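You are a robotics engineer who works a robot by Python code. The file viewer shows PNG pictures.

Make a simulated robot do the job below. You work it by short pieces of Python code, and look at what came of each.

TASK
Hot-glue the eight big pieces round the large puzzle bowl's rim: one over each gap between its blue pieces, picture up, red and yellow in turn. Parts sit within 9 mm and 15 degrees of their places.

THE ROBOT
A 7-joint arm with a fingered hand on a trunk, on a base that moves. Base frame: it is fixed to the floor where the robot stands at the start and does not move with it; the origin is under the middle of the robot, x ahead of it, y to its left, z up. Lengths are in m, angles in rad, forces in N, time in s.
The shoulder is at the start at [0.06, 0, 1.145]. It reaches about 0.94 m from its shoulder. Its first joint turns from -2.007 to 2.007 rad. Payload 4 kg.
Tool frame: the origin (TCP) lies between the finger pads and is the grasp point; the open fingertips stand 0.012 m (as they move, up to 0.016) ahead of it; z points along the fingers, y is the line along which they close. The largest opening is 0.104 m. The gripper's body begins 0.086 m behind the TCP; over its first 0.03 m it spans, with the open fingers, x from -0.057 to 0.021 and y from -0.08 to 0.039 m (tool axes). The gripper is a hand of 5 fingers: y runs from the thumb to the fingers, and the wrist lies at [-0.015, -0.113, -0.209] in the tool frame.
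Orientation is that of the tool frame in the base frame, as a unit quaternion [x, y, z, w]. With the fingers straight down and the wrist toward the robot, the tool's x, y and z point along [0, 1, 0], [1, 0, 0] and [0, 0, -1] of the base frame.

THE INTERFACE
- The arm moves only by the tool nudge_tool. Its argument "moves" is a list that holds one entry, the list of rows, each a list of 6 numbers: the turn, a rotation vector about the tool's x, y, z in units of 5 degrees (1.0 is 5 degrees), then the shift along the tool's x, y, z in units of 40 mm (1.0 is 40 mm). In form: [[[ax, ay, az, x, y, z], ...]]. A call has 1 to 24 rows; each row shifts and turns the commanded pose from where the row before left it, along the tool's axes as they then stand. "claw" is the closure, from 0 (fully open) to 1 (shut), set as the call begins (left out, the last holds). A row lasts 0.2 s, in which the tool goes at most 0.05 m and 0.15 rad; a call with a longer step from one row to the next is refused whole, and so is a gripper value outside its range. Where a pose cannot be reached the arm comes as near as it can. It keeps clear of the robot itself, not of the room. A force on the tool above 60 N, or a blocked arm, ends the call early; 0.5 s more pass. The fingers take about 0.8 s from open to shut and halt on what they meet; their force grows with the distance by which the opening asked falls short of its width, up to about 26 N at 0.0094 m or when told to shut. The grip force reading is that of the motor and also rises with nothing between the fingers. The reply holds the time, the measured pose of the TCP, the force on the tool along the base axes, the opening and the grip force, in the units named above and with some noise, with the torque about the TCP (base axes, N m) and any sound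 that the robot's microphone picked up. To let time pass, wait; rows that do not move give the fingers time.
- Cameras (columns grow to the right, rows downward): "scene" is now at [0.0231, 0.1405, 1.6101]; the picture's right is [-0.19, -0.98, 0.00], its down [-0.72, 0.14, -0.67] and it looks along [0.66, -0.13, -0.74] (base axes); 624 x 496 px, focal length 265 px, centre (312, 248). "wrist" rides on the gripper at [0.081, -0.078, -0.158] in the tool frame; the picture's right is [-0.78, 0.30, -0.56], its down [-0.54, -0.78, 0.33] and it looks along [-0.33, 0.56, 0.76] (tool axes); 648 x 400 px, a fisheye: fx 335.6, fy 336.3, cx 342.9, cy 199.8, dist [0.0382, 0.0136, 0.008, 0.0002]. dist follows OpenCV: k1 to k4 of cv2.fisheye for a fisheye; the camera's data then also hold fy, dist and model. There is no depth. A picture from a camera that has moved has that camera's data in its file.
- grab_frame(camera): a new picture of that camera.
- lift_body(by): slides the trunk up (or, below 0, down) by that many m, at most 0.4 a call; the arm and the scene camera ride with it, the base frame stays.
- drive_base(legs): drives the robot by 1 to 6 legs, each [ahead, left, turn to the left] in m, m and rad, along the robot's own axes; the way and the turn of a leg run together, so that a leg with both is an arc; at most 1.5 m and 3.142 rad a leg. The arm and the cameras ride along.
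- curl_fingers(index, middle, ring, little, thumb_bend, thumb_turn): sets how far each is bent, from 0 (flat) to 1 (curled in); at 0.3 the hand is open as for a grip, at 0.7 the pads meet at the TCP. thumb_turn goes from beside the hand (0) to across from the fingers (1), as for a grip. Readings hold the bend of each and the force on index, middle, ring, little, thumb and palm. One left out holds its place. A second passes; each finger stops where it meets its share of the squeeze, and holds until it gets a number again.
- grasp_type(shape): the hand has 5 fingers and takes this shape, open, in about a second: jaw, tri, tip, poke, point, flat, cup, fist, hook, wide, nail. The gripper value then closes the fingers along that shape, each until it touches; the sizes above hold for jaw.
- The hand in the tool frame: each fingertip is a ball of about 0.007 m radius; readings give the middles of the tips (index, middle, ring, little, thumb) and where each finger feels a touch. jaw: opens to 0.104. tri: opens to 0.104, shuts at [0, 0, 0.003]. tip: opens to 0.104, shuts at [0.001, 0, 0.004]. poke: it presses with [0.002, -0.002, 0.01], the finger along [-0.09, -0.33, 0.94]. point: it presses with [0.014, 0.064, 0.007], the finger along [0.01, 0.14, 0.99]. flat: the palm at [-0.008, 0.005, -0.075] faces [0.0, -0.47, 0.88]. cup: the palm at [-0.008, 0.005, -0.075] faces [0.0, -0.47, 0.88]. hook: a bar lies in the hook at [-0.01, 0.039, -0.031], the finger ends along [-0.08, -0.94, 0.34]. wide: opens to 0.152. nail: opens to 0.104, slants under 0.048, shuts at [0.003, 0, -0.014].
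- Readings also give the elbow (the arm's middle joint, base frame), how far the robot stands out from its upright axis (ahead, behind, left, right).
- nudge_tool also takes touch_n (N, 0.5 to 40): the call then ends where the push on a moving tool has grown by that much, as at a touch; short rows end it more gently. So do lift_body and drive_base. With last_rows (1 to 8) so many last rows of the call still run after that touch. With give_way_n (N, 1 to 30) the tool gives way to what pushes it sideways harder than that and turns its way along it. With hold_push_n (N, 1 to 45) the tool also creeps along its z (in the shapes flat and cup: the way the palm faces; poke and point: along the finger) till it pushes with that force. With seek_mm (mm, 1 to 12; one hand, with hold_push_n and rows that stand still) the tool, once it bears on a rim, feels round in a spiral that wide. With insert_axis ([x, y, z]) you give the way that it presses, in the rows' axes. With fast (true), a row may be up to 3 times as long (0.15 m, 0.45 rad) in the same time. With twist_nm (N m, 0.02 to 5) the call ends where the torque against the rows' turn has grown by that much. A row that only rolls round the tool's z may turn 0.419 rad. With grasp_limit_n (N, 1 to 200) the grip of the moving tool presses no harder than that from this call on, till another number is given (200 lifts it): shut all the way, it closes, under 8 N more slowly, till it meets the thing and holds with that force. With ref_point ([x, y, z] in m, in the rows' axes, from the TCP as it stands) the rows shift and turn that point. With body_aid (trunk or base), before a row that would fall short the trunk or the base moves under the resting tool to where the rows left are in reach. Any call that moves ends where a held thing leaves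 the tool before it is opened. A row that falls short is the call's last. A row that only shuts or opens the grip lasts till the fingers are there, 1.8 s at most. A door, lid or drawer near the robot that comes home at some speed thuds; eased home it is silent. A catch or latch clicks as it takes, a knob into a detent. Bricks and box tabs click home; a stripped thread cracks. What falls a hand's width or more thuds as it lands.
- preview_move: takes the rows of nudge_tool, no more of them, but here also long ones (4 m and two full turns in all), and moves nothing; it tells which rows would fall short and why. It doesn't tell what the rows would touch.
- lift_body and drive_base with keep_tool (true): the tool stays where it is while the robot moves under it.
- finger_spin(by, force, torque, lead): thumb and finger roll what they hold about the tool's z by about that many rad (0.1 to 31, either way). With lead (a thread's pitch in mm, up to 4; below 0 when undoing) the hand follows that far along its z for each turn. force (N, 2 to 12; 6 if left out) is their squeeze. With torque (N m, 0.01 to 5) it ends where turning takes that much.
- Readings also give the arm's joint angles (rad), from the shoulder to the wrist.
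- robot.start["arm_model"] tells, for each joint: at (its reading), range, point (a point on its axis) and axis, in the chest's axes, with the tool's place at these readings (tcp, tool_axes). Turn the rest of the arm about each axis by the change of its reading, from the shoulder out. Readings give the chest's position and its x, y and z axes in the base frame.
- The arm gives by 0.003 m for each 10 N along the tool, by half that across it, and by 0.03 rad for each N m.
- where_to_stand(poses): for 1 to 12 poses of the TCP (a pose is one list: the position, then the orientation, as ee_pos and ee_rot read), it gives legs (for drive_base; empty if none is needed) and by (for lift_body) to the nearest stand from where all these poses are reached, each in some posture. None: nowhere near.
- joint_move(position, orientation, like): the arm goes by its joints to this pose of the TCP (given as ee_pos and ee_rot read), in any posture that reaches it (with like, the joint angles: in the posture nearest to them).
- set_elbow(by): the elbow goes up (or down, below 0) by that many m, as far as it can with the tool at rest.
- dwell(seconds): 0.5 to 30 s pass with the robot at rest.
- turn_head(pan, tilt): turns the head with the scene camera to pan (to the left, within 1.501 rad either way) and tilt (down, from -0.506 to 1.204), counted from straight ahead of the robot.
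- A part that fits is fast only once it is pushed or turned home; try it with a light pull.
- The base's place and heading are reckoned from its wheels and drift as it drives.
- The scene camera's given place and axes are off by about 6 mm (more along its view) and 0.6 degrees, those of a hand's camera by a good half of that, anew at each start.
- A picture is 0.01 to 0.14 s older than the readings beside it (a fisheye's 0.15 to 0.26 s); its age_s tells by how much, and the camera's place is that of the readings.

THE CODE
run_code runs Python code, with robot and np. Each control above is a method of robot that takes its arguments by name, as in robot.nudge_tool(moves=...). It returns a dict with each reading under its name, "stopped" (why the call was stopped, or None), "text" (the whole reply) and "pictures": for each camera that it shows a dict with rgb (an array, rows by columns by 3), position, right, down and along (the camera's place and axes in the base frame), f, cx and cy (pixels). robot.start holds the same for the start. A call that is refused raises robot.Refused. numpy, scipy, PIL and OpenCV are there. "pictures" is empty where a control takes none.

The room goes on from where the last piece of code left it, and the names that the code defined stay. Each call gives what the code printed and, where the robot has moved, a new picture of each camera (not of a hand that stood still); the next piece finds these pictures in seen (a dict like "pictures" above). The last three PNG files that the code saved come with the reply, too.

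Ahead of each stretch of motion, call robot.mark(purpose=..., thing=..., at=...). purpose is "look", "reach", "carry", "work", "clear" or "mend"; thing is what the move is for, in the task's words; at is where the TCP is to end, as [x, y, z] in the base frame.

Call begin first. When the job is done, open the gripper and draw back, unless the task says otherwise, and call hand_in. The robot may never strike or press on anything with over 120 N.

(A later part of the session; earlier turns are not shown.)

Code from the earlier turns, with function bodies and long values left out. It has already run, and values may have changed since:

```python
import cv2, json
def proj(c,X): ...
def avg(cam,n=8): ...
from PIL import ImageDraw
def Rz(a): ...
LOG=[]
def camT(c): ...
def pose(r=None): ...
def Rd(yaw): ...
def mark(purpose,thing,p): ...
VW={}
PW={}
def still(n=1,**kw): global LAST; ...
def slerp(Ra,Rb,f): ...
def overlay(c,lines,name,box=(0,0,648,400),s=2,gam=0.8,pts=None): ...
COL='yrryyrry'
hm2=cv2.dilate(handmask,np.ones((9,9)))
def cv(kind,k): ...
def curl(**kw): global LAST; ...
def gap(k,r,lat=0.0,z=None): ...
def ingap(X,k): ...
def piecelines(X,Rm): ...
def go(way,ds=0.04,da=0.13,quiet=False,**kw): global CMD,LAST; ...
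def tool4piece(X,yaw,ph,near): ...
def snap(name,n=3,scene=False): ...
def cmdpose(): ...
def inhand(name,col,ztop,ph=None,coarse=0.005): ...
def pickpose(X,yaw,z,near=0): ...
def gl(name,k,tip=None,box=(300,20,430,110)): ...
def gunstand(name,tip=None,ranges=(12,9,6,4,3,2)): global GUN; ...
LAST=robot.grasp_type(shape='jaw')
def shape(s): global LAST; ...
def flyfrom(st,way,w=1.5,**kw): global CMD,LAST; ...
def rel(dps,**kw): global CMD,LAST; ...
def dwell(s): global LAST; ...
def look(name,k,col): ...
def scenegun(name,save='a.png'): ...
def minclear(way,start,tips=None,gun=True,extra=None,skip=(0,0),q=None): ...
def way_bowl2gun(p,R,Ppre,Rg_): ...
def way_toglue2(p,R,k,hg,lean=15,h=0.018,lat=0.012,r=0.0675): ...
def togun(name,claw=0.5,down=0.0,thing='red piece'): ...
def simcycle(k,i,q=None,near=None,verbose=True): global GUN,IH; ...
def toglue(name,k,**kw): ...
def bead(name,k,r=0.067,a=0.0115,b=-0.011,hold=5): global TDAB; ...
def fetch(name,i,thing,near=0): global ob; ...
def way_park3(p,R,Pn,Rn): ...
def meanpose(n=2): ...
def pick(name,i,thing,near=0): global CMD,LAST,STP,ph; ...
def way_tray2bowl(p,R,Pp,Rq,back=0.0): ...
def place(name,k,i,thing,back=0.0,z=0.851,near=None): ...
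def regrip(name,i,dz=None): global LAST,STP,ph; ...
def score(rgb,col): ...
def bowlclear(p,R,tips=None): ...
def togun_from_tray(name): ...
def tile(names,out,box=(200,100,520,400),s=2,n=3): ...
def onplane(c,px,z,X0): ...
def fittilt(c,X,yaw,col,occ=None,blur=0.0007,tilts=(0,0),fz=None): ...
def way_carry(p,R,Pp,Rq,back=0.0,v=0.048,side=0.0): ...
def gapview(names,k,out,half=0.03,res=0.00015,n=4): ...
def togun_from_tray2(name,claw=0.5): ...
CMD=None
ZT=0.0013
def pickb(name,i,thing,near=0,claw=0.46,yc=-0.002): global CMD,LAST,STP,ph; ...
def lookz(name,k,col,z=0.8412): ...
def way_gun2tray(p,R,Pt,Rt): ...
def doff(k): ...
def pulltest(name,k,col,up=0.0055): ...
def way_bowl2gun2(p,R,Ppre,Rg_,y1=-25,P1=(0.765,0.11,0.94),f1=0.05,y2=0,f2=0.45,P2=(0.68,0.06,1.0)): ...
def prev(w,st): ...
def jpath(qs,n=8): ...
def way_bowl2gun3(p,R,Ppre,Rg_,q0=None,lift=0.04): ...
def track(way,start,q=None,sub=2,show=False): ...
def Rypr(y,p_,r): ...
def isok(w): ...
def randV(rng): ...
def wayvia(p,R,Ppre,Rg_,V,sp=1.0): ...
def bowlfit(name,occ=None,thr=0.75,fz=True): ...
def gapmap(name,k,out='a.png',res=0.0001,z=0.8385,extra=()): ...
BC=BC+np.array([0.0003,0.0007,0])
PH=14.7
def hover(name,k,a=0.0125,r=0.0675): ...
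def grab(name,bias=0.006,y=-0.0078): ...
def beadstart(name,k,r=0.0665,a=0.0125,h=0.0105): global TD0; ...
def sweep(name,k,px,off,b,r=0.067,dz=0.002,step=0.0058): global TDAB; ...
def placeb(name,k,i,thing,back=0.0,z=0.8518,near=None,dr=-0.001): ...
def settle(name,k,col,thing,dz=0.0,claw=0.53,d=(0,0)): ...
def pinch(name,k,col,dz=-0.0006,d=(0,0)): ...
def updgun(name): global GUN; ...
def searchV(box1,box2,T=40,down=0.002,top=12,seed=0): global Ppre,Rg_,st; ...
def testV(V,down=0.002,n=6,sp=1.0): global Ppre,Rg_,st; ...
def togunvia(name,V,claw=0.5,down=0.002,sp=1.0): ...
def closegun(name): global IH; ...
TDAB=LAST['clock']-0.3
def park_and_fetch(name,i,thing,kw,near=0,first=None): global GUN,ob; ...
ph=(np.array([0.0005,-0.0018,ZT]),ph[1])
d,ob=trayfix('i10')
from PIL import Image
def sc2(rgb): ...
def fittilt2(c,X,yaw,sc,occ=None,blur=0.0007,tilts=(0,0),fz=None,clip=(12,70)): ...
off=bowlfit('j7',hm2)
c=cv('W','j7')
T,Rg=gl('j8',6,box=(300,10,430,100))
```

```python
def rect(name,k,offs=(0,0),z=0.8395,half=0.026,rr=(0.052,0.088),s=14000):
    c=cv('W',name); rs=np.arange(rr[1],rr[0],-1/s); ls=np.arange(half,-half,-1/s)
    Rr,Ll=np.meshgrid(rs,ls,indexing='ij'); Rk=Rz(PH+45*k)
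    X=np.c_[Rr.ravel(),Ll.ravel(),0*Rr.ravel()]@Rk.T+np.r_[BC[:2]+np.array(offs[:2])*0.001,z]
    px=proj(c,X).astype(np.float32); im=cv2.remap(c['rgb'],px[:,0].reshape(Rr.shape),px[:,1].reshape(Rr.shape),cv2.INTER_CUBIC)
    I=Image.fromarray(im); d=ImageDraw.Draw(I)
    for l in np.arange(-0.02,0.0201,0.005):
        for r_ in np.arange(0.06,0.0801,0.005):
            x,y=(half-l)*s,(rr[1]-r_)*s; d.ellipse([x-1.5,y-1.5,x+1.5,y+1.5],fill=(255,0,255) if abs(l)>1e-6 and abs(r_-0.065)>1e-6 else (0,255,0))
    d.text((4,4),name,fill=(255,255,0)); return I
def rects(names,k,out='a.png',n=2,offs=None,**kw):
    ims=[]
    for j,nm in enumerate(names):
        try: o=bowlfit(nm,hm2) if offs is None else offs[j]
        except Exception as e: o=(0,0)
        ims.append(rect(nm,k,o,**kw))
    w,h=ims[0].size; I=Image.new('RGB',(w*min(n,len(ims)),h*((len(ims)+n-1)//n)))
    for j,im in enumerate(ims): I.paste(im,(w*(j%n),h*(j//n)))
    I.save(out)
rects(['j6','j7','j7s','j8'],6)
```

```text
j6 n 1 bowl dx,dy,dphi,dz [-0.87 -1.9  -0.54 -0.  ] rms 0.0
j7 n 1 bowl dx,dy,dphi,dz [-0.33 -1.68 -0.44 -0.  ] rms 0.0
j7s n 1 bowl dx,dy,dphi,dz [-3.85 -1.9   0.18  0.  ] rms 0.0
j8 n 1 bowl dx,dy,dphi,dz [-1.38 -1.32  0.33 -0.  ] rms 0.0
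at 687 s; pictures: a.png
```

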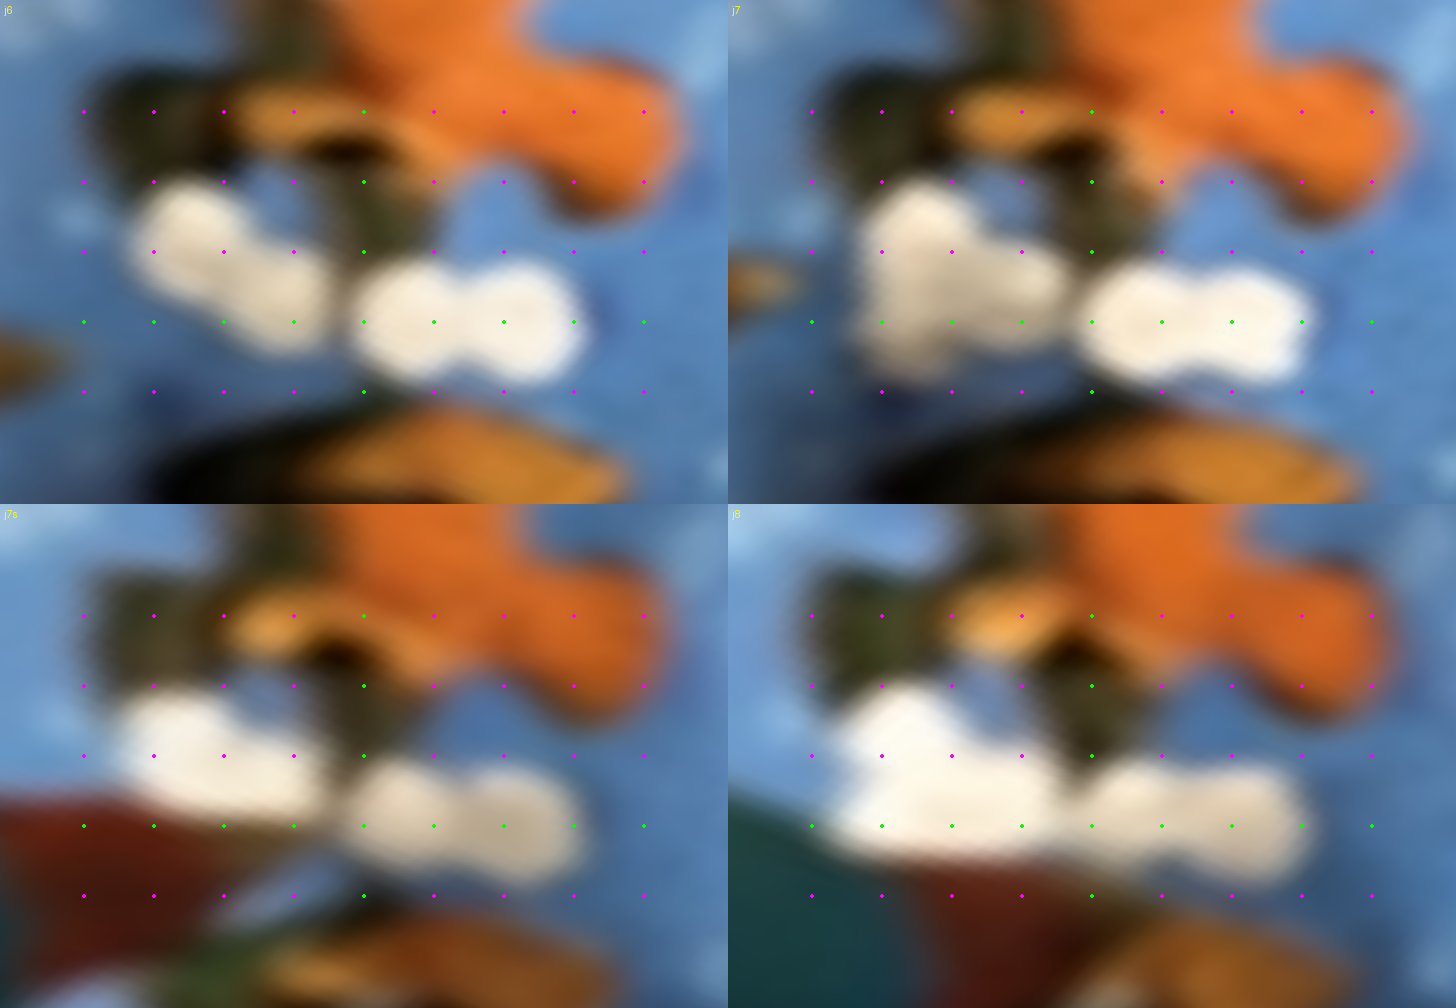

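```python
ks=list(VW.keys()); out=[]
for nm in ks:
    p,R=PW[nm]
    if 0.94<p[2]<1.0 and p[0]>0.6 and abs(p[1]-0.12)<0.2 and abs(R[2,2])<0.6: out.append((nm,p.round(3).tolist()))
print(len(ks)); print(out)
```

```text
Traceback (most recent call last):
  File "code278", line 3, in <module>
    p,R=PW[nm]
        ~~^^^^
KeyError: '0'
at 687 s; pictures: none, as the robot has not moved
```

```python
out=[]
for nm in ks:
    if nm not in PW: continue
    p,R=PW[nm]
    if 0.94<p[2]<1.0 and p[0]>0.6 and abs(p[1]-0.12)<0.2 and abs(R[2,2])<0.6: out.append(f"{nm}:{p[0]:.3f},{p[1]:.3f},{p[2]:.3f}")
print(len(ks)); print(' | '.join(out))
```

```text
202
gl1:0.827,0.179,0.992 | gl2:0.819,0.190,0.978 | gl3:0.819,0.190,0.978 | sq1:0.820,0.189,0.971 | sq3:0.820,0.189,0.971 | sq4:0.815,0.203,0.966 | c7:0.718,0.190,0.985 | c8:0.716,0.191,0.964 | c9:0.735,0.197,0.963 | c10:0.735,0.197,0.963 | c11:0.735,0.197,0.963 | c12:0.733,0.199,0.959 | c19:0.717,0.191,0.972 | c20:0.735,0.192,0.962 | d2:0.816,0.173,0.973 | d3:0.818,0.153,0.962 | d4:0.817,0.153,0.963 | d5:0.807,0.176,0.964 | d6:0.807,0.176,0.964 | f2:0.691,0.115,0.972 | f3:0.691,0.115,0.972 | f4:0.680,0.135,0.964 | f5:0.679,0.139,0.965 | f6:0.681,0.112,0.969 | f7:0.681,0.112,0.969 | g7:0.687,0.108,0.971 | g8:0.687,0.108,0.962 | g9:0.687,0.108,0.962 | g10:0.687,0.108,0.962 | g11:0.672,0.143,0.971 | h2:0.812,0.149,0.977 | h3:0.807,0.149,0.964 | h4:0.807,0.149,0.964 | h4s:0.798,0.180,0.968 | i2:0.789,0.102,0.975 | i3:0.787,0.108,0.964 | i4:0.789,0.102,0.966 | i4b:0.789,0.102,0.966 | i5:0.758,0.103,0.966 | i6:0.758,0.103,0.965 | j5:0.791,0.100,0.976 | j6:0.787,0.106,0.966 | j7:0.788,0.106,0.966 | j7s:0.762,0.105,0.968 | j8:0.762,0.105,0.967
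at 687 s; pictures: none, as the robot has not moved
```

```python
rects(['f7','g7','g10','g11'],4,out='a.png')
rects(['d2','d6','h2','h4','h4s','sq4'],0,out='b.png',n=3,s=10000)
rects(['i4b','i5','i6','j5'],6,out='c.png')
```

```text
f7 n 4 bowl dx,dy,dphi,dz [ 0.04 -1.25  0.75 -0.58] rms 0.28
g7 n 4 bowl dx,dy,dphi,dz [-0.65 -0.97  0.61 -3.13] rms 0.52
g10 n 4 bowl dx,dy,dphi,dz [ 0.89 -0.39  0.73  0.07] rms 0.3
g11 n 2 bowl dx,dy,dphi,dz [-0.9  -0.37  0.59  0.68] rms 0.2
d2 n 3 bowl dx,dy,dphi,dz [-1.12 -1.55  0.76  0.57] rms 0.34
d6 n 2 bowl dx,dy,dphi,dz [ 0.53 -1.8   0.73  1.07] rms 0.28
h2 n 2 bowl dx,dy,dphi,dz [-5.14 -1.19 -0.21  0.01] rms 0.18
h4 n 2 bowl dx,dy,dphi,dz [-4.4  -0.51 -0.25  1.09] rms 0.19
h4s n 0 bowl dx,dy,dphi,dz [0. 0. 0. 0.] rms 0.0
sq4 n 4 bowl dx,dy,dphi,dz [-1.9  -4.23  1.41  0.45] rms 0.21
i4b n 1 bowl dx,dy,dphi,dz [-0.21 -2.05 -0.31  0.  ] rms 0.0
i5 n 1 bowl dx,dy,dphi,dz [-1.66 -2.02  0.46  0.  ] rms 0.0
i6 n 1 bowl dx,dy,dphi,dz [-0.96 -2.   -0.08 -0.  ] rms 0.0
j5 n 2 bowl dx,dy,dphi,dz [-2.43 -3.61  0.01  0.48] rms 0.21
at 687 s; pictures: a.png, b.png, c.png
```

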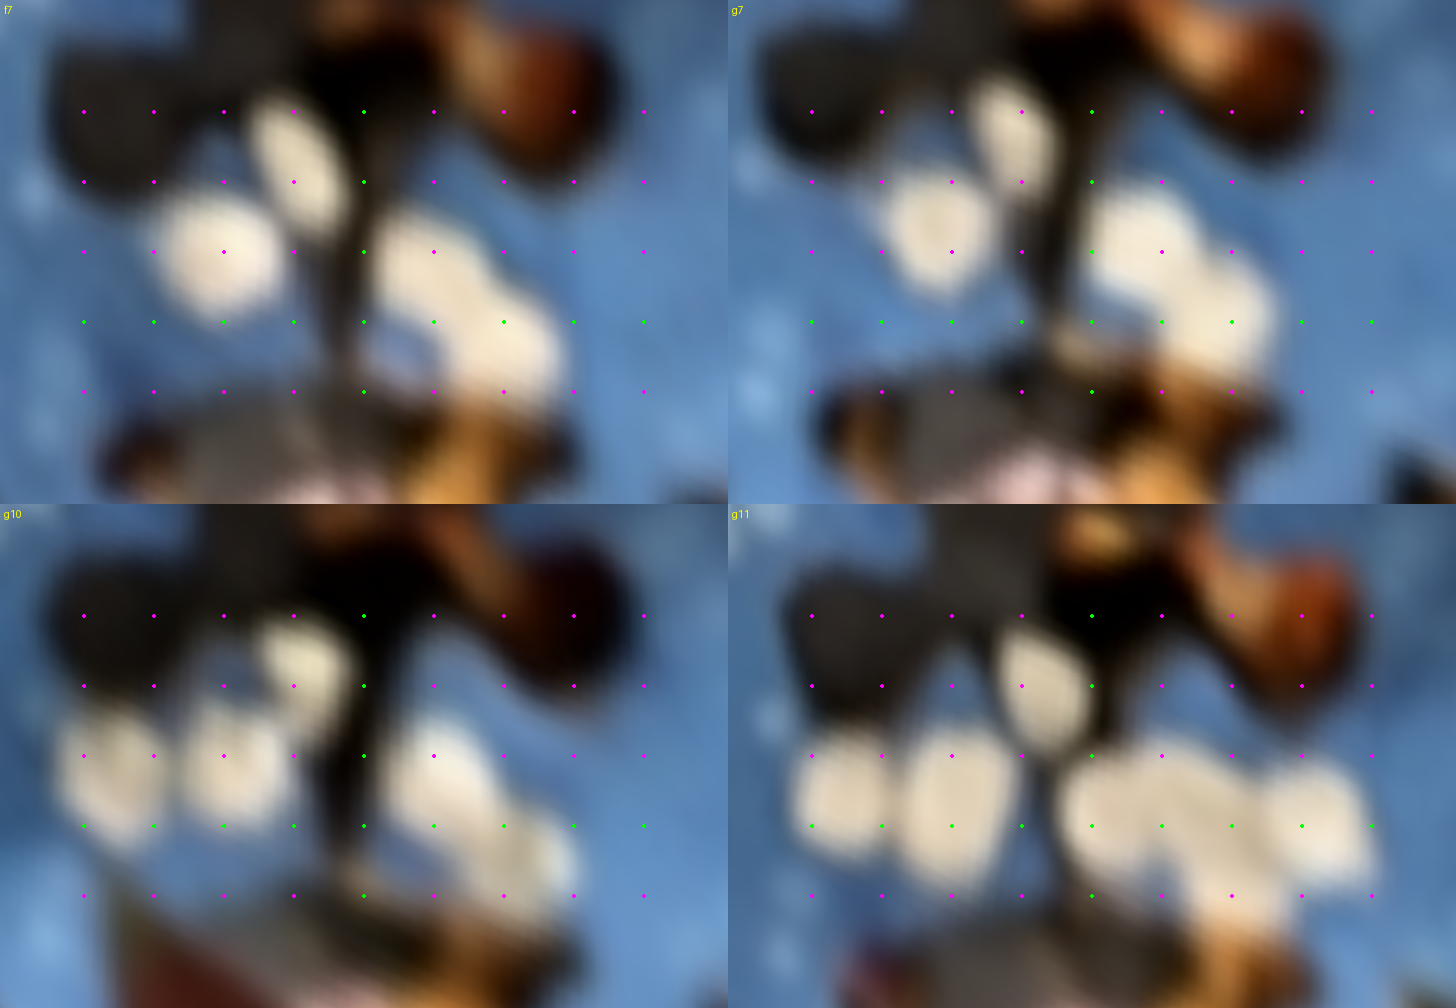

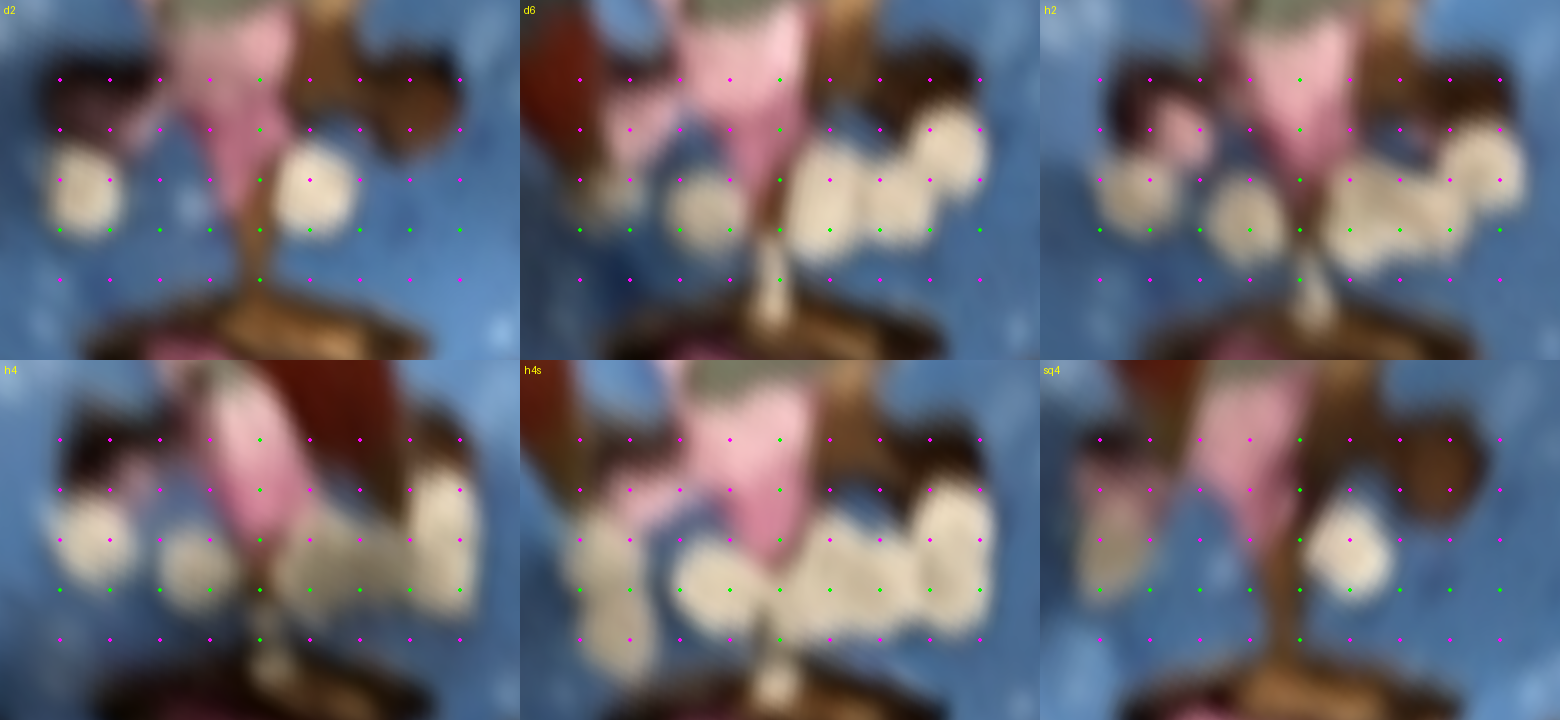

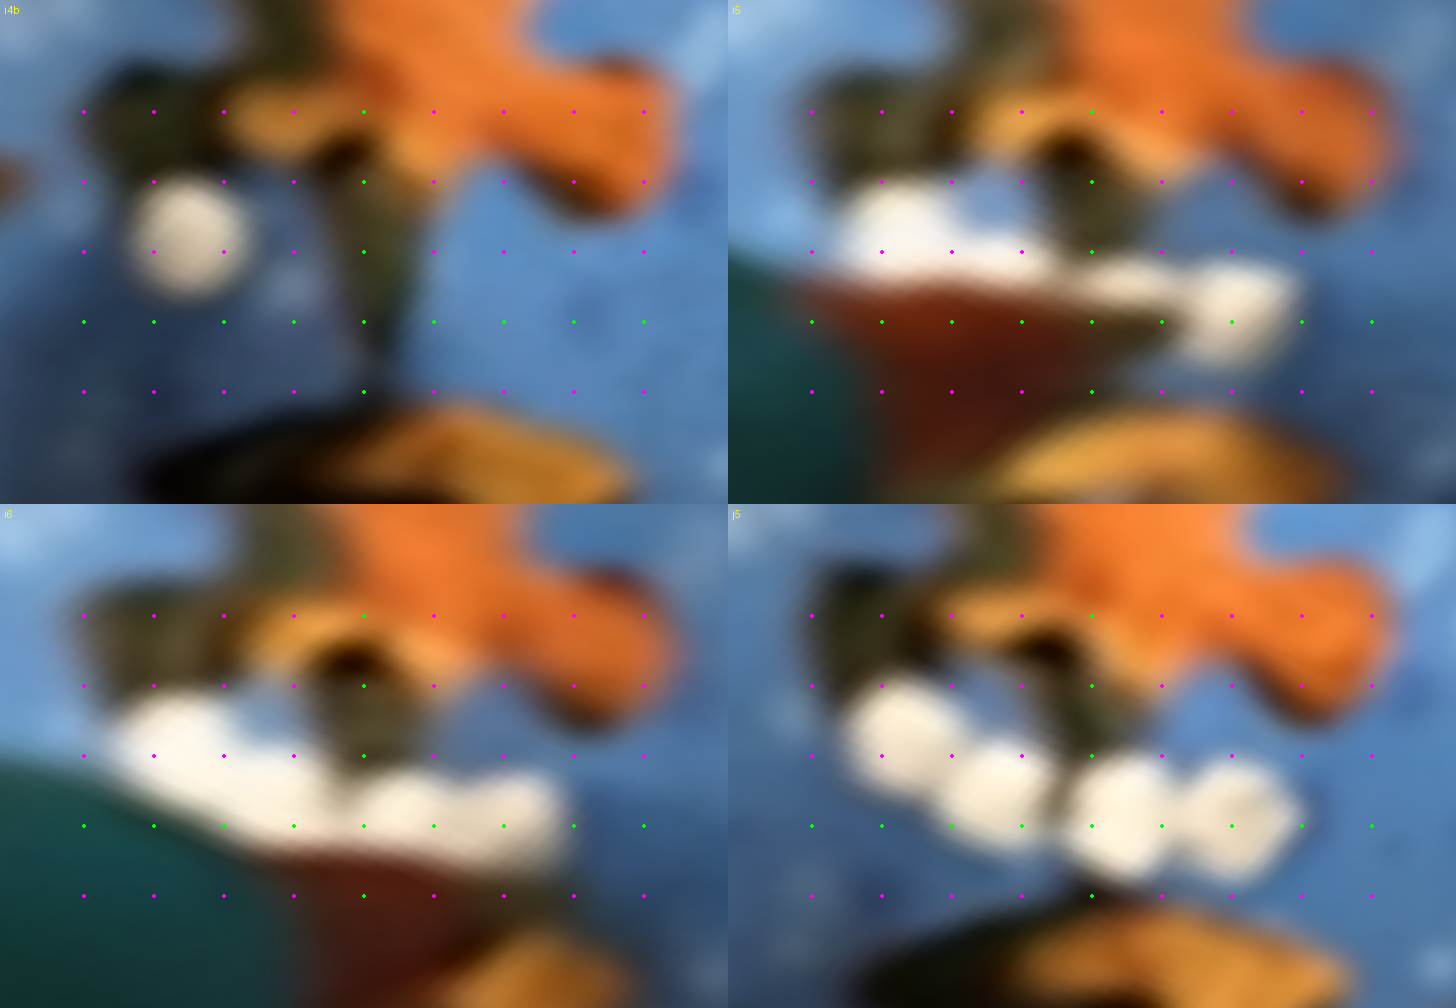

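```python
mark('work','glue',pose()[0])
curl(index=0.7)
T,Rg=gl('j9',6,box=(300,10,430,100)); print('dab would land',ingap(T+doff(6),6)[:2])
rects(['j8','j9'],6,out='b.png')
```

```text
t=688.0 stop=None p=[0.7614 0.106  0.9675] ypr=[-20.5  69.3 135.2] F=[-0.8  0.5 -3.6] w=0.0497 gf=15.7 bend=[0.36, 0.51, 0.55, 0.55, 0.63, 1.0] ff=[7.7, 7.2, 2.4, 1.0, 13.5, 0.0]
   q=[1.164, 1.262, 0.869, 1.876, 2.299, 0.429, -0.721] elbow=[ 0.3141 -0.0865  1.257 ] chest=[0.1262 0.2186 1.1483]
   tips [[0.008, 0.0526, 0.0046], [-0.0115, 0.0296, 0.0044], [-0.0274, 0.0283, -0.0003], [-0.0415, 0.0284, -0.0119], [-0.0004, -0.0137, 0.0015]] touch [[0.0071, 0.0468, -0.0021], [-0.0098, 0.0259, 0.0045], [-0.0272, 0.0226, -0.0001], [-0.0483, 0.0284, -0.0133], [-0.0009, -0.0076, 0.0006]]
[[0.008, 0.0526, 0.0046], [-0.0115, 0.0296, 0.0044], [-0.0274, 0.0283, -0.0003], [-0.0415, 0.0284, -0.0119], [-0.0004, -0.0137, 0.0015]] [[0.0071, 0.0468, -0.0021], [-0.0098, 0.0259, 0.0045], [-0.0272, 0.0226, -0.0001], [-0.0483, 0.0284, -0.0133], [-0.0009, -0.0076, 0.0006]]
track [0.8221 0.0385 0.8455] [-3.  72.9 72.5] n 89 / 104 med 0.23 inl 0.96
   tip px [349.5  58.9]
tip in gap [ 0.0634 -0.0132  0.0073]
fingers on gun [[-0.0838, 0.0023, -0.0545], [-0.1044, -0.0018, -0.0762], [-0.1487, -0.0033, -0.0699]]
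dab would land [ 0.0649 -0.0084]
j8 n 1 bowl dx,dy,dphi,dz [-1.38 -1.32  0.33 -0.  ] rms 0.0
j9 n 1 bowl dx,dy,dphi,dz [-1.26 -1.36  0.21  0.  ] rms 0.0
at 688 s; pictures: scene, wrist, a.png, b.png
```

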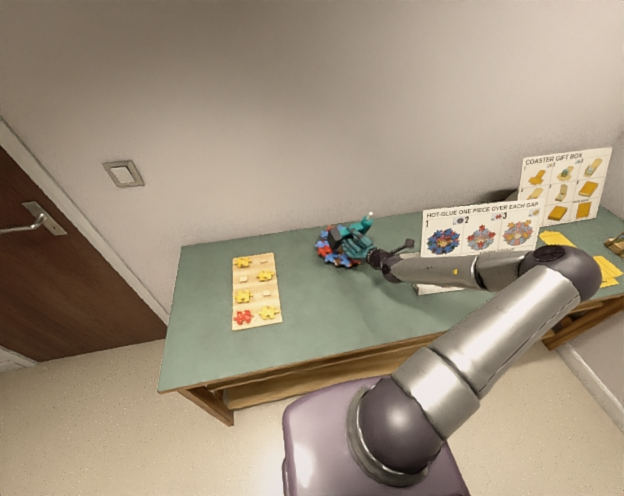

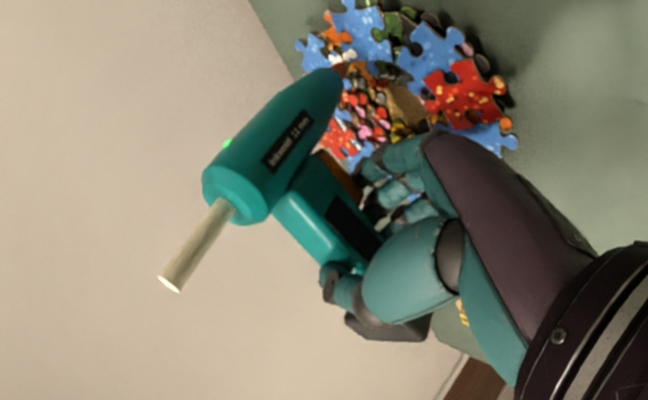

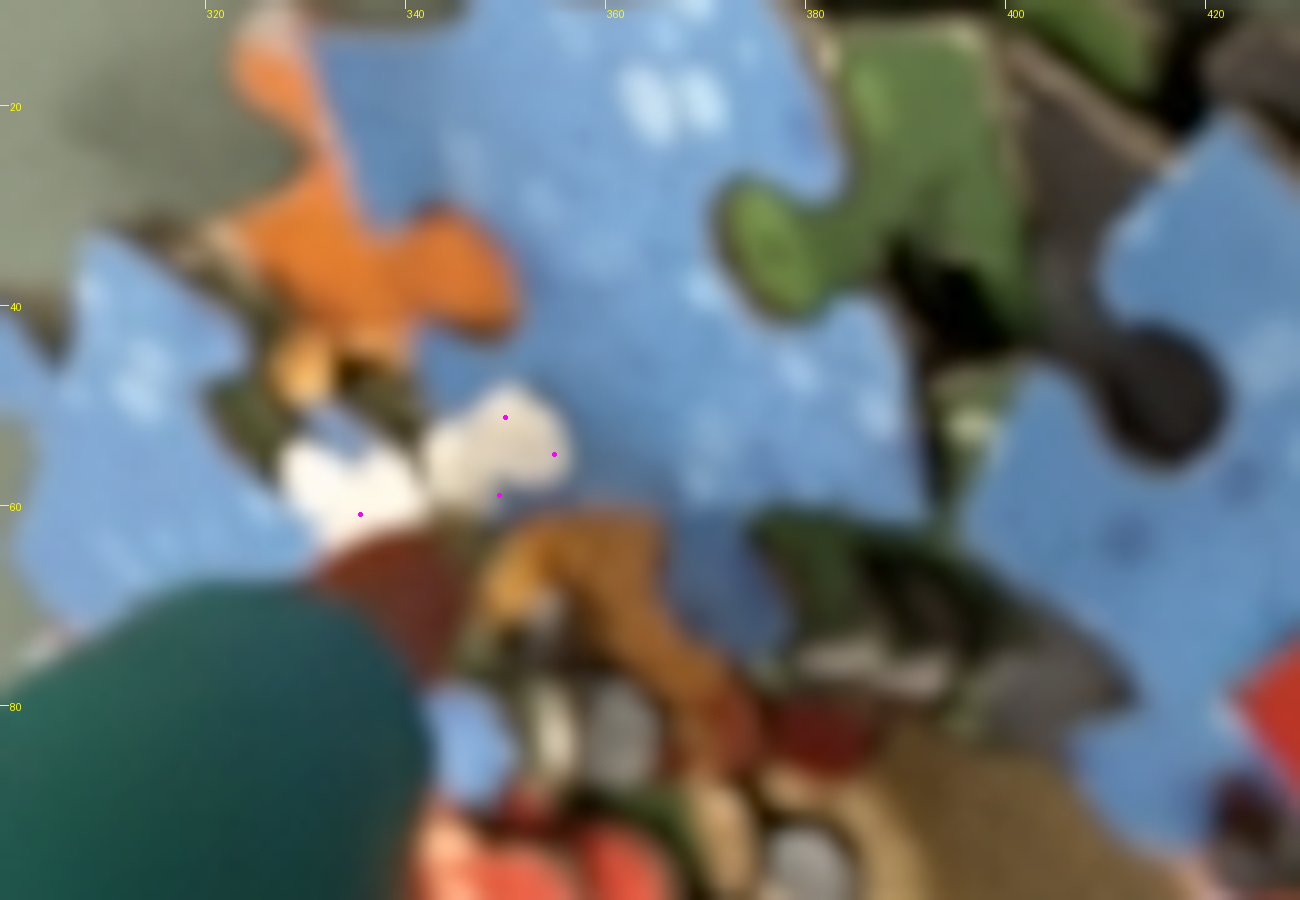

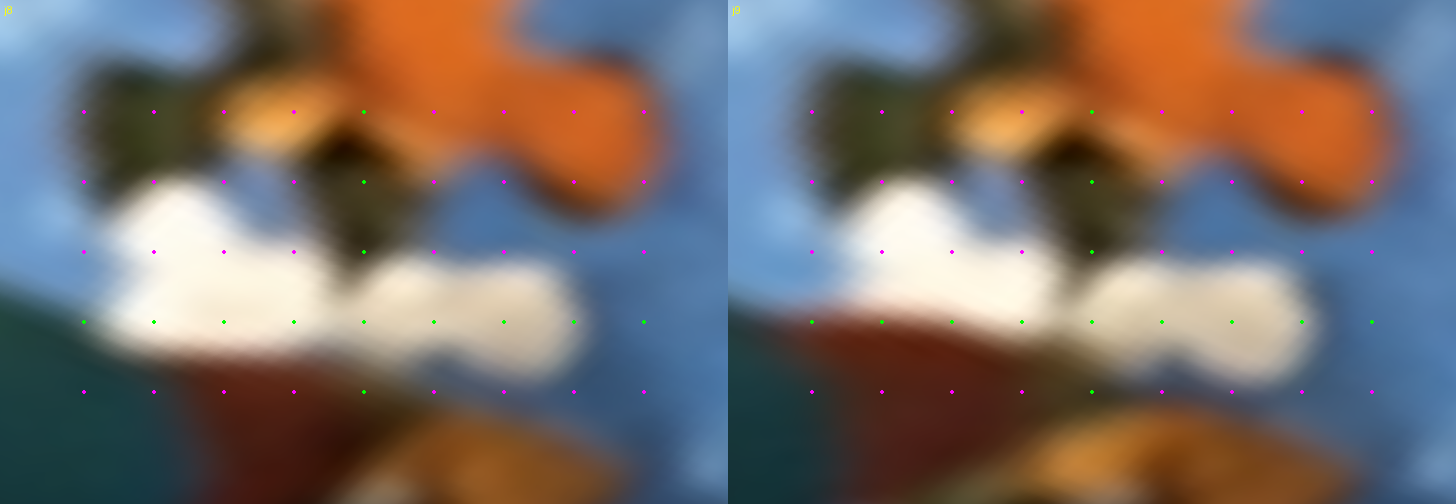

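```python
def big(name,n=12):
    return camT(avg('wrist',n))
def rectarr(c,k,offs,z=0.8395,half=0.03,rr=(0.054,0.1),s=10000):
    rs=np.arange(rr[1],rr[0],-1/s); ls=np.arange(half,-half,-1/s)
    Rr,Ll=np.meshgrid(rs,ls,indexing='ij'); Rk=Rz(PH+45*k)
    X=np.c_[Rr.ravel(),Ll.ravel(),0*Rr.ravel()]@Rk.T+np.r_[BC[:2]+np.array(offs[:2])*0.001,z]
    px=proj(c,X).astype(np.float32); return cv2.remap(c['rgb'],px[:,0].reshape(Rr.shape),px[:,1].reshape(Rr.shape),cv2.INTER_CUBIC),Rr,Ll
snap('j9x',12)
ref,Rr,Ll=rectarr(cv('W','j9x'),6,(-1.3,-1.35))
def blueness(im): f=im.astype(np.float32)+5; return (f[...,2]-f[...,0])/(f[...,2]+f[...,0])
mask=((Rr>0.0735)|((Ll<-0.019)&(Rr>0.056))).astype(np.uint8)
ims=[ref]; 
for nm,o in [('i6',(-0.96,-2)),('j7',(-0.33,-1.68)),('j5',(-2.4,-3.6)),('j7s',(-3.85,-1.9)),('j8',(-1.38,-1.32))]:
    im,_,_=rectarr(cv('W',nm),6,o); Wm=np.eye(2,3,dtype=np.float32)
    cc_,Wm=cv2.findTransformECC(blueness(ref),blueness(im),Wm,cv2.MOTION_EUCLIDEAN,(3,200,1e-6),mask,5)
    print(nm,round(cc_,3),Wm.round(3).tolist()); ims.append(cv2.warpAffine(im,Wm,im.shape[1::-1],flags=cv2.INTER_CUBIC+cv2.WARP_INVERSE_MAP))
from skimage import measure
```

```text
i6 0.994 [[1.0, 0.004999999888241291, 3.632999897003174], [-0.004999999888241291, 1.0, 8.185999870300293]]
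j7 0.992 [[1.0, 0.009999999776482582, 2.4590001106262207], [-0.009999999776482582, 1.0, 5.47599983215332]]
j5 0.989 [[1.0, 0.004999999888241291, -5.375], [-0.004999999888241291, 1.0, 0.054999999701976776]]
j7s 0.993 [[1.0, 0.006000000052154064, -1.0269999504089355], [-0.006000000052154064, 1.0, 2.427000045776367]]
j8 0.999 [[1.0, -0.0010000000474974513, -0.8289999961853027], [0.0010000000474974513, 1.0, -1.1239999532699585]]
Traceback (most recent call last):
  File "code282", line 17, in <module>
    from skimage import measure
ModuleNotFoundError: No module named 'skimage'
at 688 s; pictures: none, as the robot has not moved
```

```python
def whiteness(im): return im[...,0].astype(np.float32)
Wr=whiteness(ref); cs,_=cv2.findContours(((Wr>150)&(Rr<0.0765)&(ref[...,2]>90)).astype(np.uint8),cv2.RETR_EXTERNAL,cv2.CHAIN_APPROX_NONE)
out=[]
for im,nm in zip(ims,['j9x','i6','j7','j5','j7s','j8']):
    o=im.copy(); cv2.drawContours(o,cs,-1,(255,0,255),1); o=o[200:]; cv2.putText(o,nm,(4,16),0,0.6,(255,255,0),1); out.append(o)
Image.fromarray(np.vstack([np.hstack(out[0:2]),np.hstack(out[2:4]),np.hstack(out[4:6])])).resize((1440,936)).save('a.png')
```

```text
at 688 s; pictures: a.png
```

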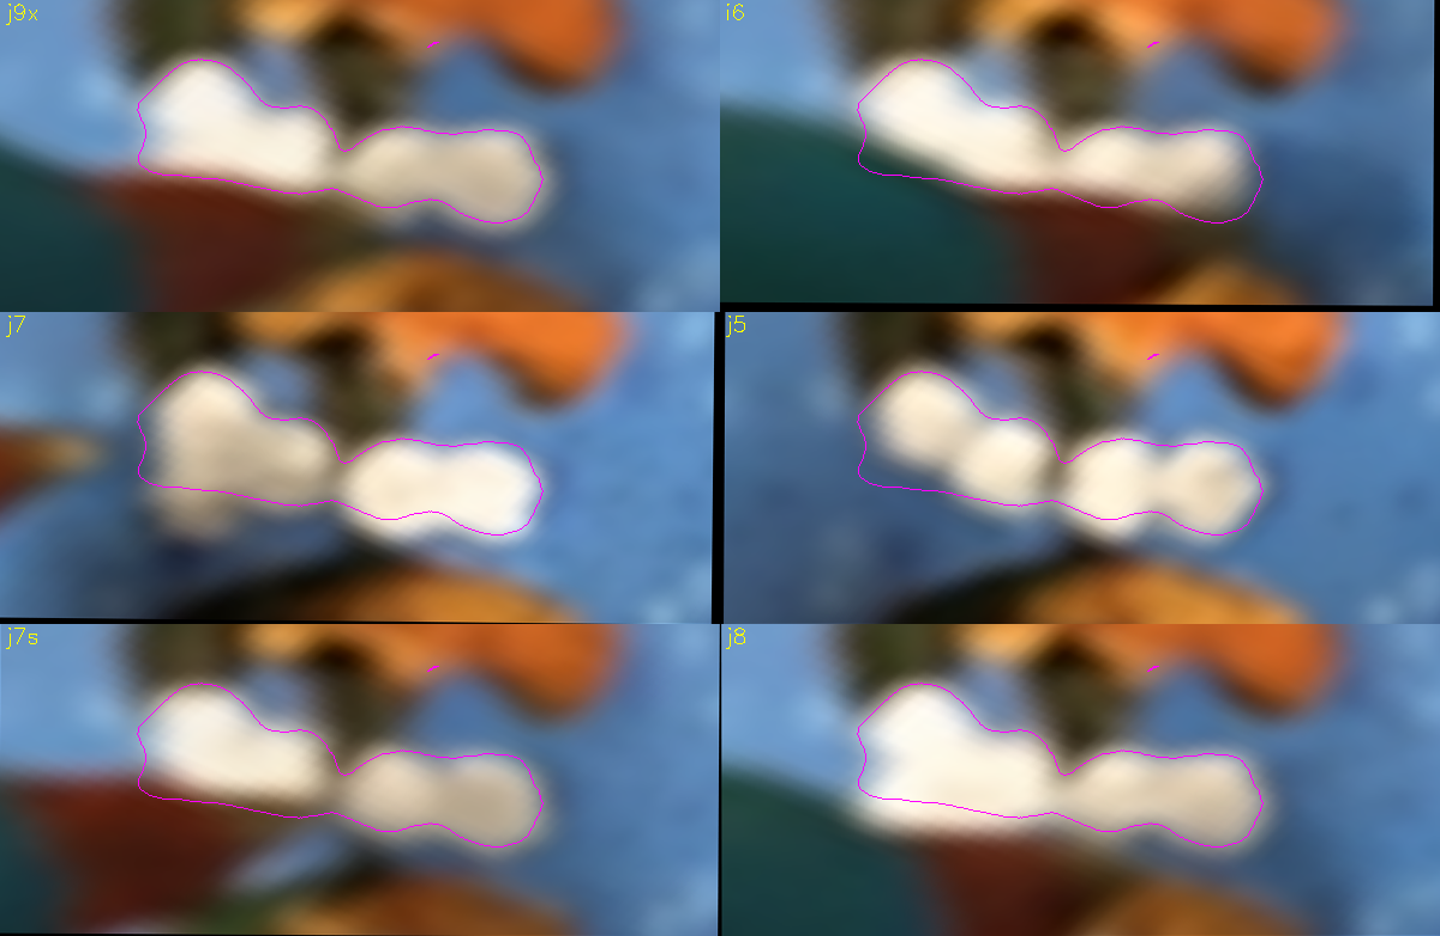

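```python
ZB=0.821
def pickb(name,i,thing,near=0,claw=0.46,yc=-0.002):
    global ph,STP,CMD,LAST
    X=ob[i][0]+[-0.001,0.0005,0]
    Pt,Rt=tool4piece(X,ob[i][1],(np.array([0,yc,ZT]),Rd(0).T@Rz(90)),near); Pt[2]=ZB
    mark('reach',thing,Pt)
    p,R=cmdpose()
    go([(p+(Pt-p)*[0.75,0.75,0.15],slerp(R,Rt,0.75)),(p+(Pt-p)*[1,1,0.55],Rt),(Pt,Rt)],claw=claw,grasp_limit_n=200)
    snap(name+'0',8); e=PW[name+'0'][0]-Pt; print('   err avg',(e*1000).round(1),LAST['fingertips'],LAST.get('touch'))
    if max(LAST['finger forces'])>0.6 or LAST['stopped']: print('TOUCHED'); return False
    if abs(e[2])>0.0006: rel([[0,0,-e[2]]]+[[0,0,0]]*3,claw=1,grasp_limit_n=7)
    else: still(1,claw=1,grasp_limit_n=7)
    print(LAST['fingertips'],LAST.get('touch'))
    snap(name,6); STP=((PW[name][0]+cmdpose()[0])/2,cmdpose()[1]); ph=inhand(name,COL[i],ZT,(np.array([0,yc,ZT]),Rd(0).T@Rz(90)))
    t=LAST.get('touch') or [None]*5; f=LAST['finger forces']; print('z',PW[name][0][2],'age',LAST['clock']-TDAB)
    return all(t[j] is not None and t[j][2]<0.0056 for j in(0,1,4)) and max(t[0][2],t[1][2])>0.0025 and 0.034<LAST['grip_width']<0.046 and f[4]>3.5
ok=park_and_fetch('k1',6,'red piece',dict(grasp_limit_n=14),first=0.005); print(ok,ob)
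if ok: overlay(cv('W','k1b'),[piecelines(ob[i][0],Rz(ob[i][1])) for i in ob],'a.png',box=(200,60,500,360),s=3)
```

```text
rows 11 {'table': (20, 8), 'bowl': (45, 3)} ik 0.0002 dq [0.5 0.3 0.4 0.3 1.7 0.7 0.9] q [ 1.49  1.46  0.55  1.8   0.69  1.05 -1.41]
t=691.6 stop=None p=[0.4941 0.1452 0.8736] ypr=[ 1.9 -5.8 79.3] F=[-0.6 -0.8 -2.1] w=0.0509 gf=14.4 bend=[0.35, 0.51, 0.55, 0.55, 0.63, 1.0] ff=[6.0, 5.8, 2.3, 1.0, 13.8, 0.0]
   q=[1.48, 1.468, 0.539, 1.791, 0.698, 1.049, -1.421] elbow=[ 0.2136 -0.1285  1.1856] chest=[0.1248 0.2186 1.1497]
   err mm [1.6 0.9 0.6] deg [-0.    0.11 -0.43]
   rows 11 fast took 3.6
track [0.6299 0.1528 0.9384] [1.9 1.1 0.9] n 90 / 104 med 0.26 inl 0.97
   tip px [349.5  59.4]
base corners z [0.8016 0.8023 0.7999 0.8006]
t=696.0 stop=None p=[0.5895 0.4997 0.8502] ypr=[ 2.4 -0.2  0. ] F=[-0.1 -0.   0.3] w=0.0961 gf=0.1 bend=[0.31, 0.3, 0.3, 0.32, 0.35, 0.97] ff=[0.0, 0.0, 0.0, 0.1, 0.0, 0.0]
   q=[-0.255, 0.942, 0.578, 1.929, 1.166, -0.778, -0.866] elbow=[0.4583 0.29   1.356 ] chest=[0.1261 0.2212 1.149 ]
   err mm [-0.  -0.6  0.2] deg [ 0.02 -0.16  0.13]
   rows 15 fast took 4.4
t=697.0 stop=None p=[0.5899 0.4997 0.85  ] ypr=[ 2.3 -0.2  0. ] F=[ 0.1  0.3 -0.1] w=0.096 gf=0.0 bend=[0.32, 0.3, 0.92, 0.93, 0.35, 0.97] ff=[0.1, 0.0, 0.0, 0.0, 0.0, 0.1]
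   q=[-0.244, 0.949, 0.59, 1.927, 1.162, -0.787, -0.871] elbow=[0.4606 0.2881 1.3525] chest=[0.1261 0.2212 1.1494]
{0: ([5.0, -2.2], np.float64(1.4), np.float64(0.85)), 4: ([1.9, -1.2], np.float64(-0.4), np.float64(0.87)), 6: ([0.3, -2.0], np.float64(0.0), np.float64(0.88))} offset [-0.7842 -0.5888  3.0998] rms 0.56
age 11.0
True {0: (array([0.8249, 0.497 , 0.8159]), np.float64(89.38940051274433), np.float64(0.8509414918863069), np.float64(1.0)), 4: (array([0.6682, 0.498 , 0.8159]), np.float64(86.33239050090091), np.float64(0.8742304560819953), np.float64(0.6428456462256559)), 6: (array([0.5868, 0.4982, 0.8159]), np.float64(92.3035448201147), np.float64(0.8835469350294183), np.float64(0.9880894897794946))}
at 697 s; pictures: scene, wrist, a.png
```

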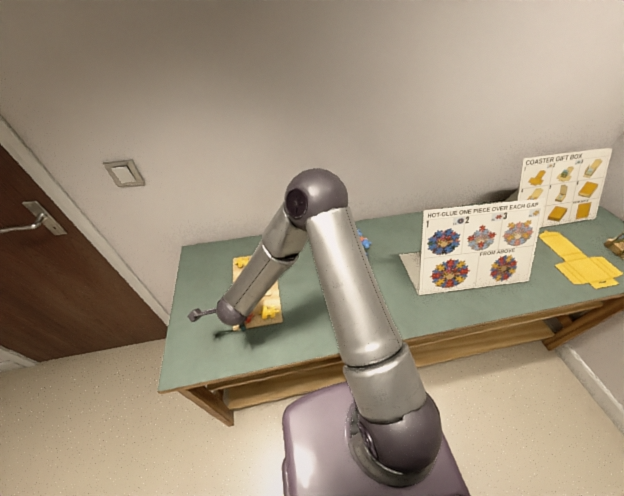

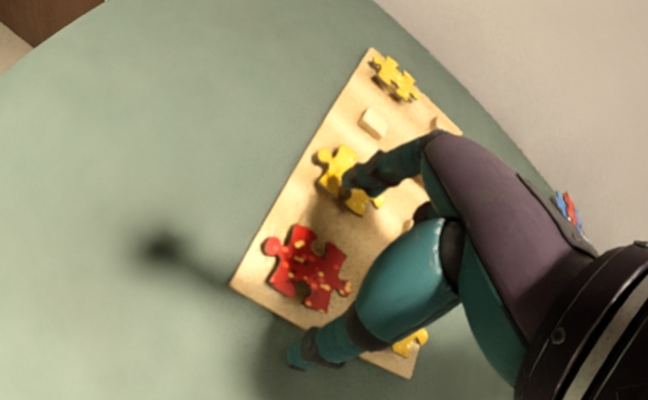

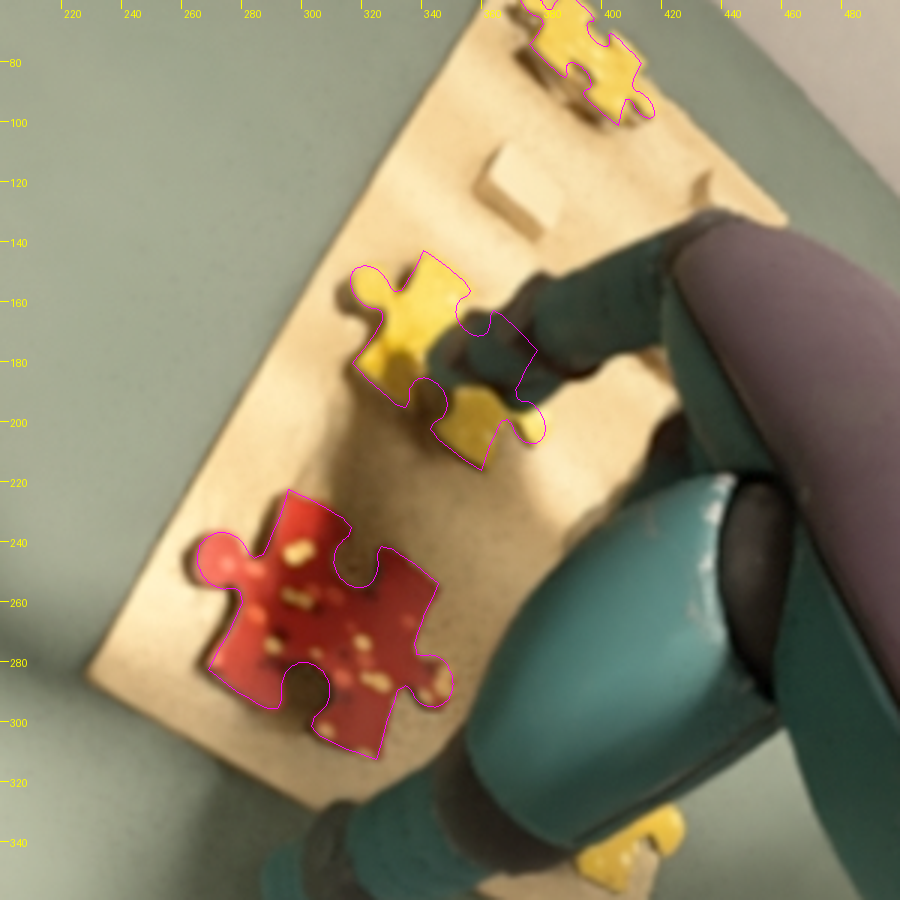

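```python
ok=pickb('k2',6,'red piece'); print(ok)
```

```text
t=698.3 stop=None p=[0.587  0.4973 0.8216] ypr=[ 2.4 -0.2  0. ] F=[-0.2  0.7  0.6] w=0.0522 gf=0.1 bend=[0.49, 0.49, 0.96, 0.97, 0.5, 1.0] ff=[0.1, 0.0, 0.0, 0.0, 0.0, 0.0]
   q=[-0.26, 1.025, 0.564, 1.909, 1.077, -0.805, -0.801] elbow=[0.4739 0.2938 1.3319] chest=[0.1261 0.2212 1.1495]
   err mm [-0.8 -1.5  0.6] deg [ 0.02 -0.16  0.13]
   err avg [-1.3 -1.6  0.8] [[0.0078, 0.0339, 0.004], [-0.0093, 0.0341, 0.0042], [-0.0243, -0.0064, -0.0553], [-0.0361, -0.0074, -0.0619], [-0.0003, -0.0318, 0.0031]] None
t=700.0 stop=None p=[0.5879 0.4993 0.8225] ypr=[ 2.3 -0.2  0. ] F=[0.1 0.8 0.6] w=0.0399 gf=7.1 bend=[0.55, 0.55, 1.0, 1.0, 0.55, 1.0] ff=[2.7, 3.7, 0.1, 0.0, 7.4, 0.1]
   q=[-0.26, 1.028, 0.562, 1.908, 1.073, -0.805, -0.798] elbow=[0.4751 0.2952 1.3293] chest=[0.1261 0.2212 1.1494]
[[0.0078, 0.027, 0.0038], [-0.0076, 0.0273, 0.0037], [-0.0238, -0.0079, -0.0621], [-0.0369, -0.0079, -0.0686], [0.0002, -0.0282, 0.0025]] [[0.0087, 0.0214, 0.0043], [-0.0078, 0.0208, 0.0041], None, None, [0.0001, -0.0238, 0.0031]]
in hand [ 0.0014 -0.0029  0.0013] -2.1 0.87 0.56
z 0.8205979858452872 age 14.0
True
at 700 s; pictures: scene, wrist
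```

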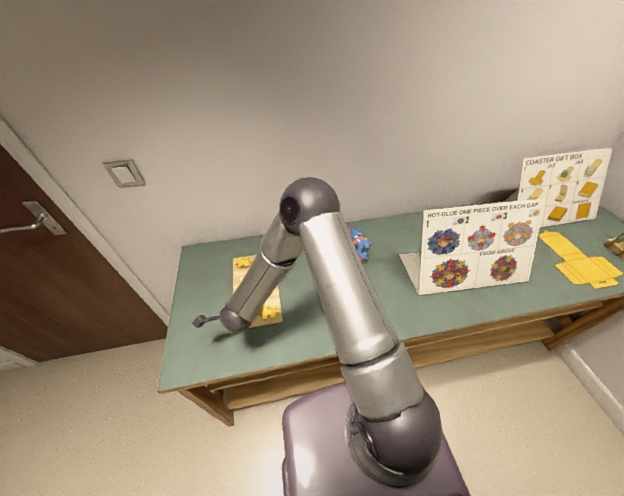

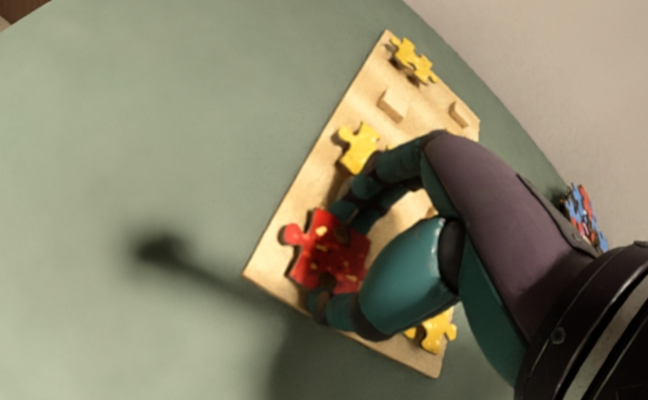

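```python
r=placeb('k3',6,6,'red piece',dr=0.0)
```

```text
rows 13 {'table': (40, 12), 'tray': (29, 2), 'card': (43, 11), 'bowl': (-5, 12)} ik 0.0002 dq [0.8 0.4 0.6 1.  0.5 1.  0.4] q [ 0.44  1.18  0.07  1.06  0.72  0.47 -1.23]
t=703.7 stop=None p=[0.8432 0.0232 0.8511] ypr=[12.5 -0.2  0. ] F=[-0.2 -0.8  0.6] w=0.0394 gf=7.7 bend=[0.56, 0.55, 1.0, 1.0, 0.55, 1.0] ff=[2.9, 3.3, 0.0, 0.0, 7.1, 0.0]
   q=[0.468, 1.185, 0.129, 1.07, 0.658, 0.447, -1.21] elbow=[0.4738 0.0744 1.2804] chest=[0.127  0.2192 1.1482]
   err mm [ 0.4  0.6 -0.7] rows 13 took 3.7
[[0.0089, 0.0256, 0.0032], [-0.0076, 0.0273, 0.0037], [-0.0247, -0.004, -0.0657], [-0.0367, -0.0049, -0.0703], [0.0002, -0.0282, 0.0025]] [[0.0092, 0.0209, 0.0037], [-0.0078, 0.0221, 0.004], None, None, [0.0004, -0.0236, 0.0028]]
ring offsets []
piece in gap [ 0.0813 -0.0003] -0.1 [0.91 0.57] uv err [-0.0006  0.0011]
z 0.8517229319281803 age 17.700000000000045
at 704 s; pictures: scene, wrist, a.png
```

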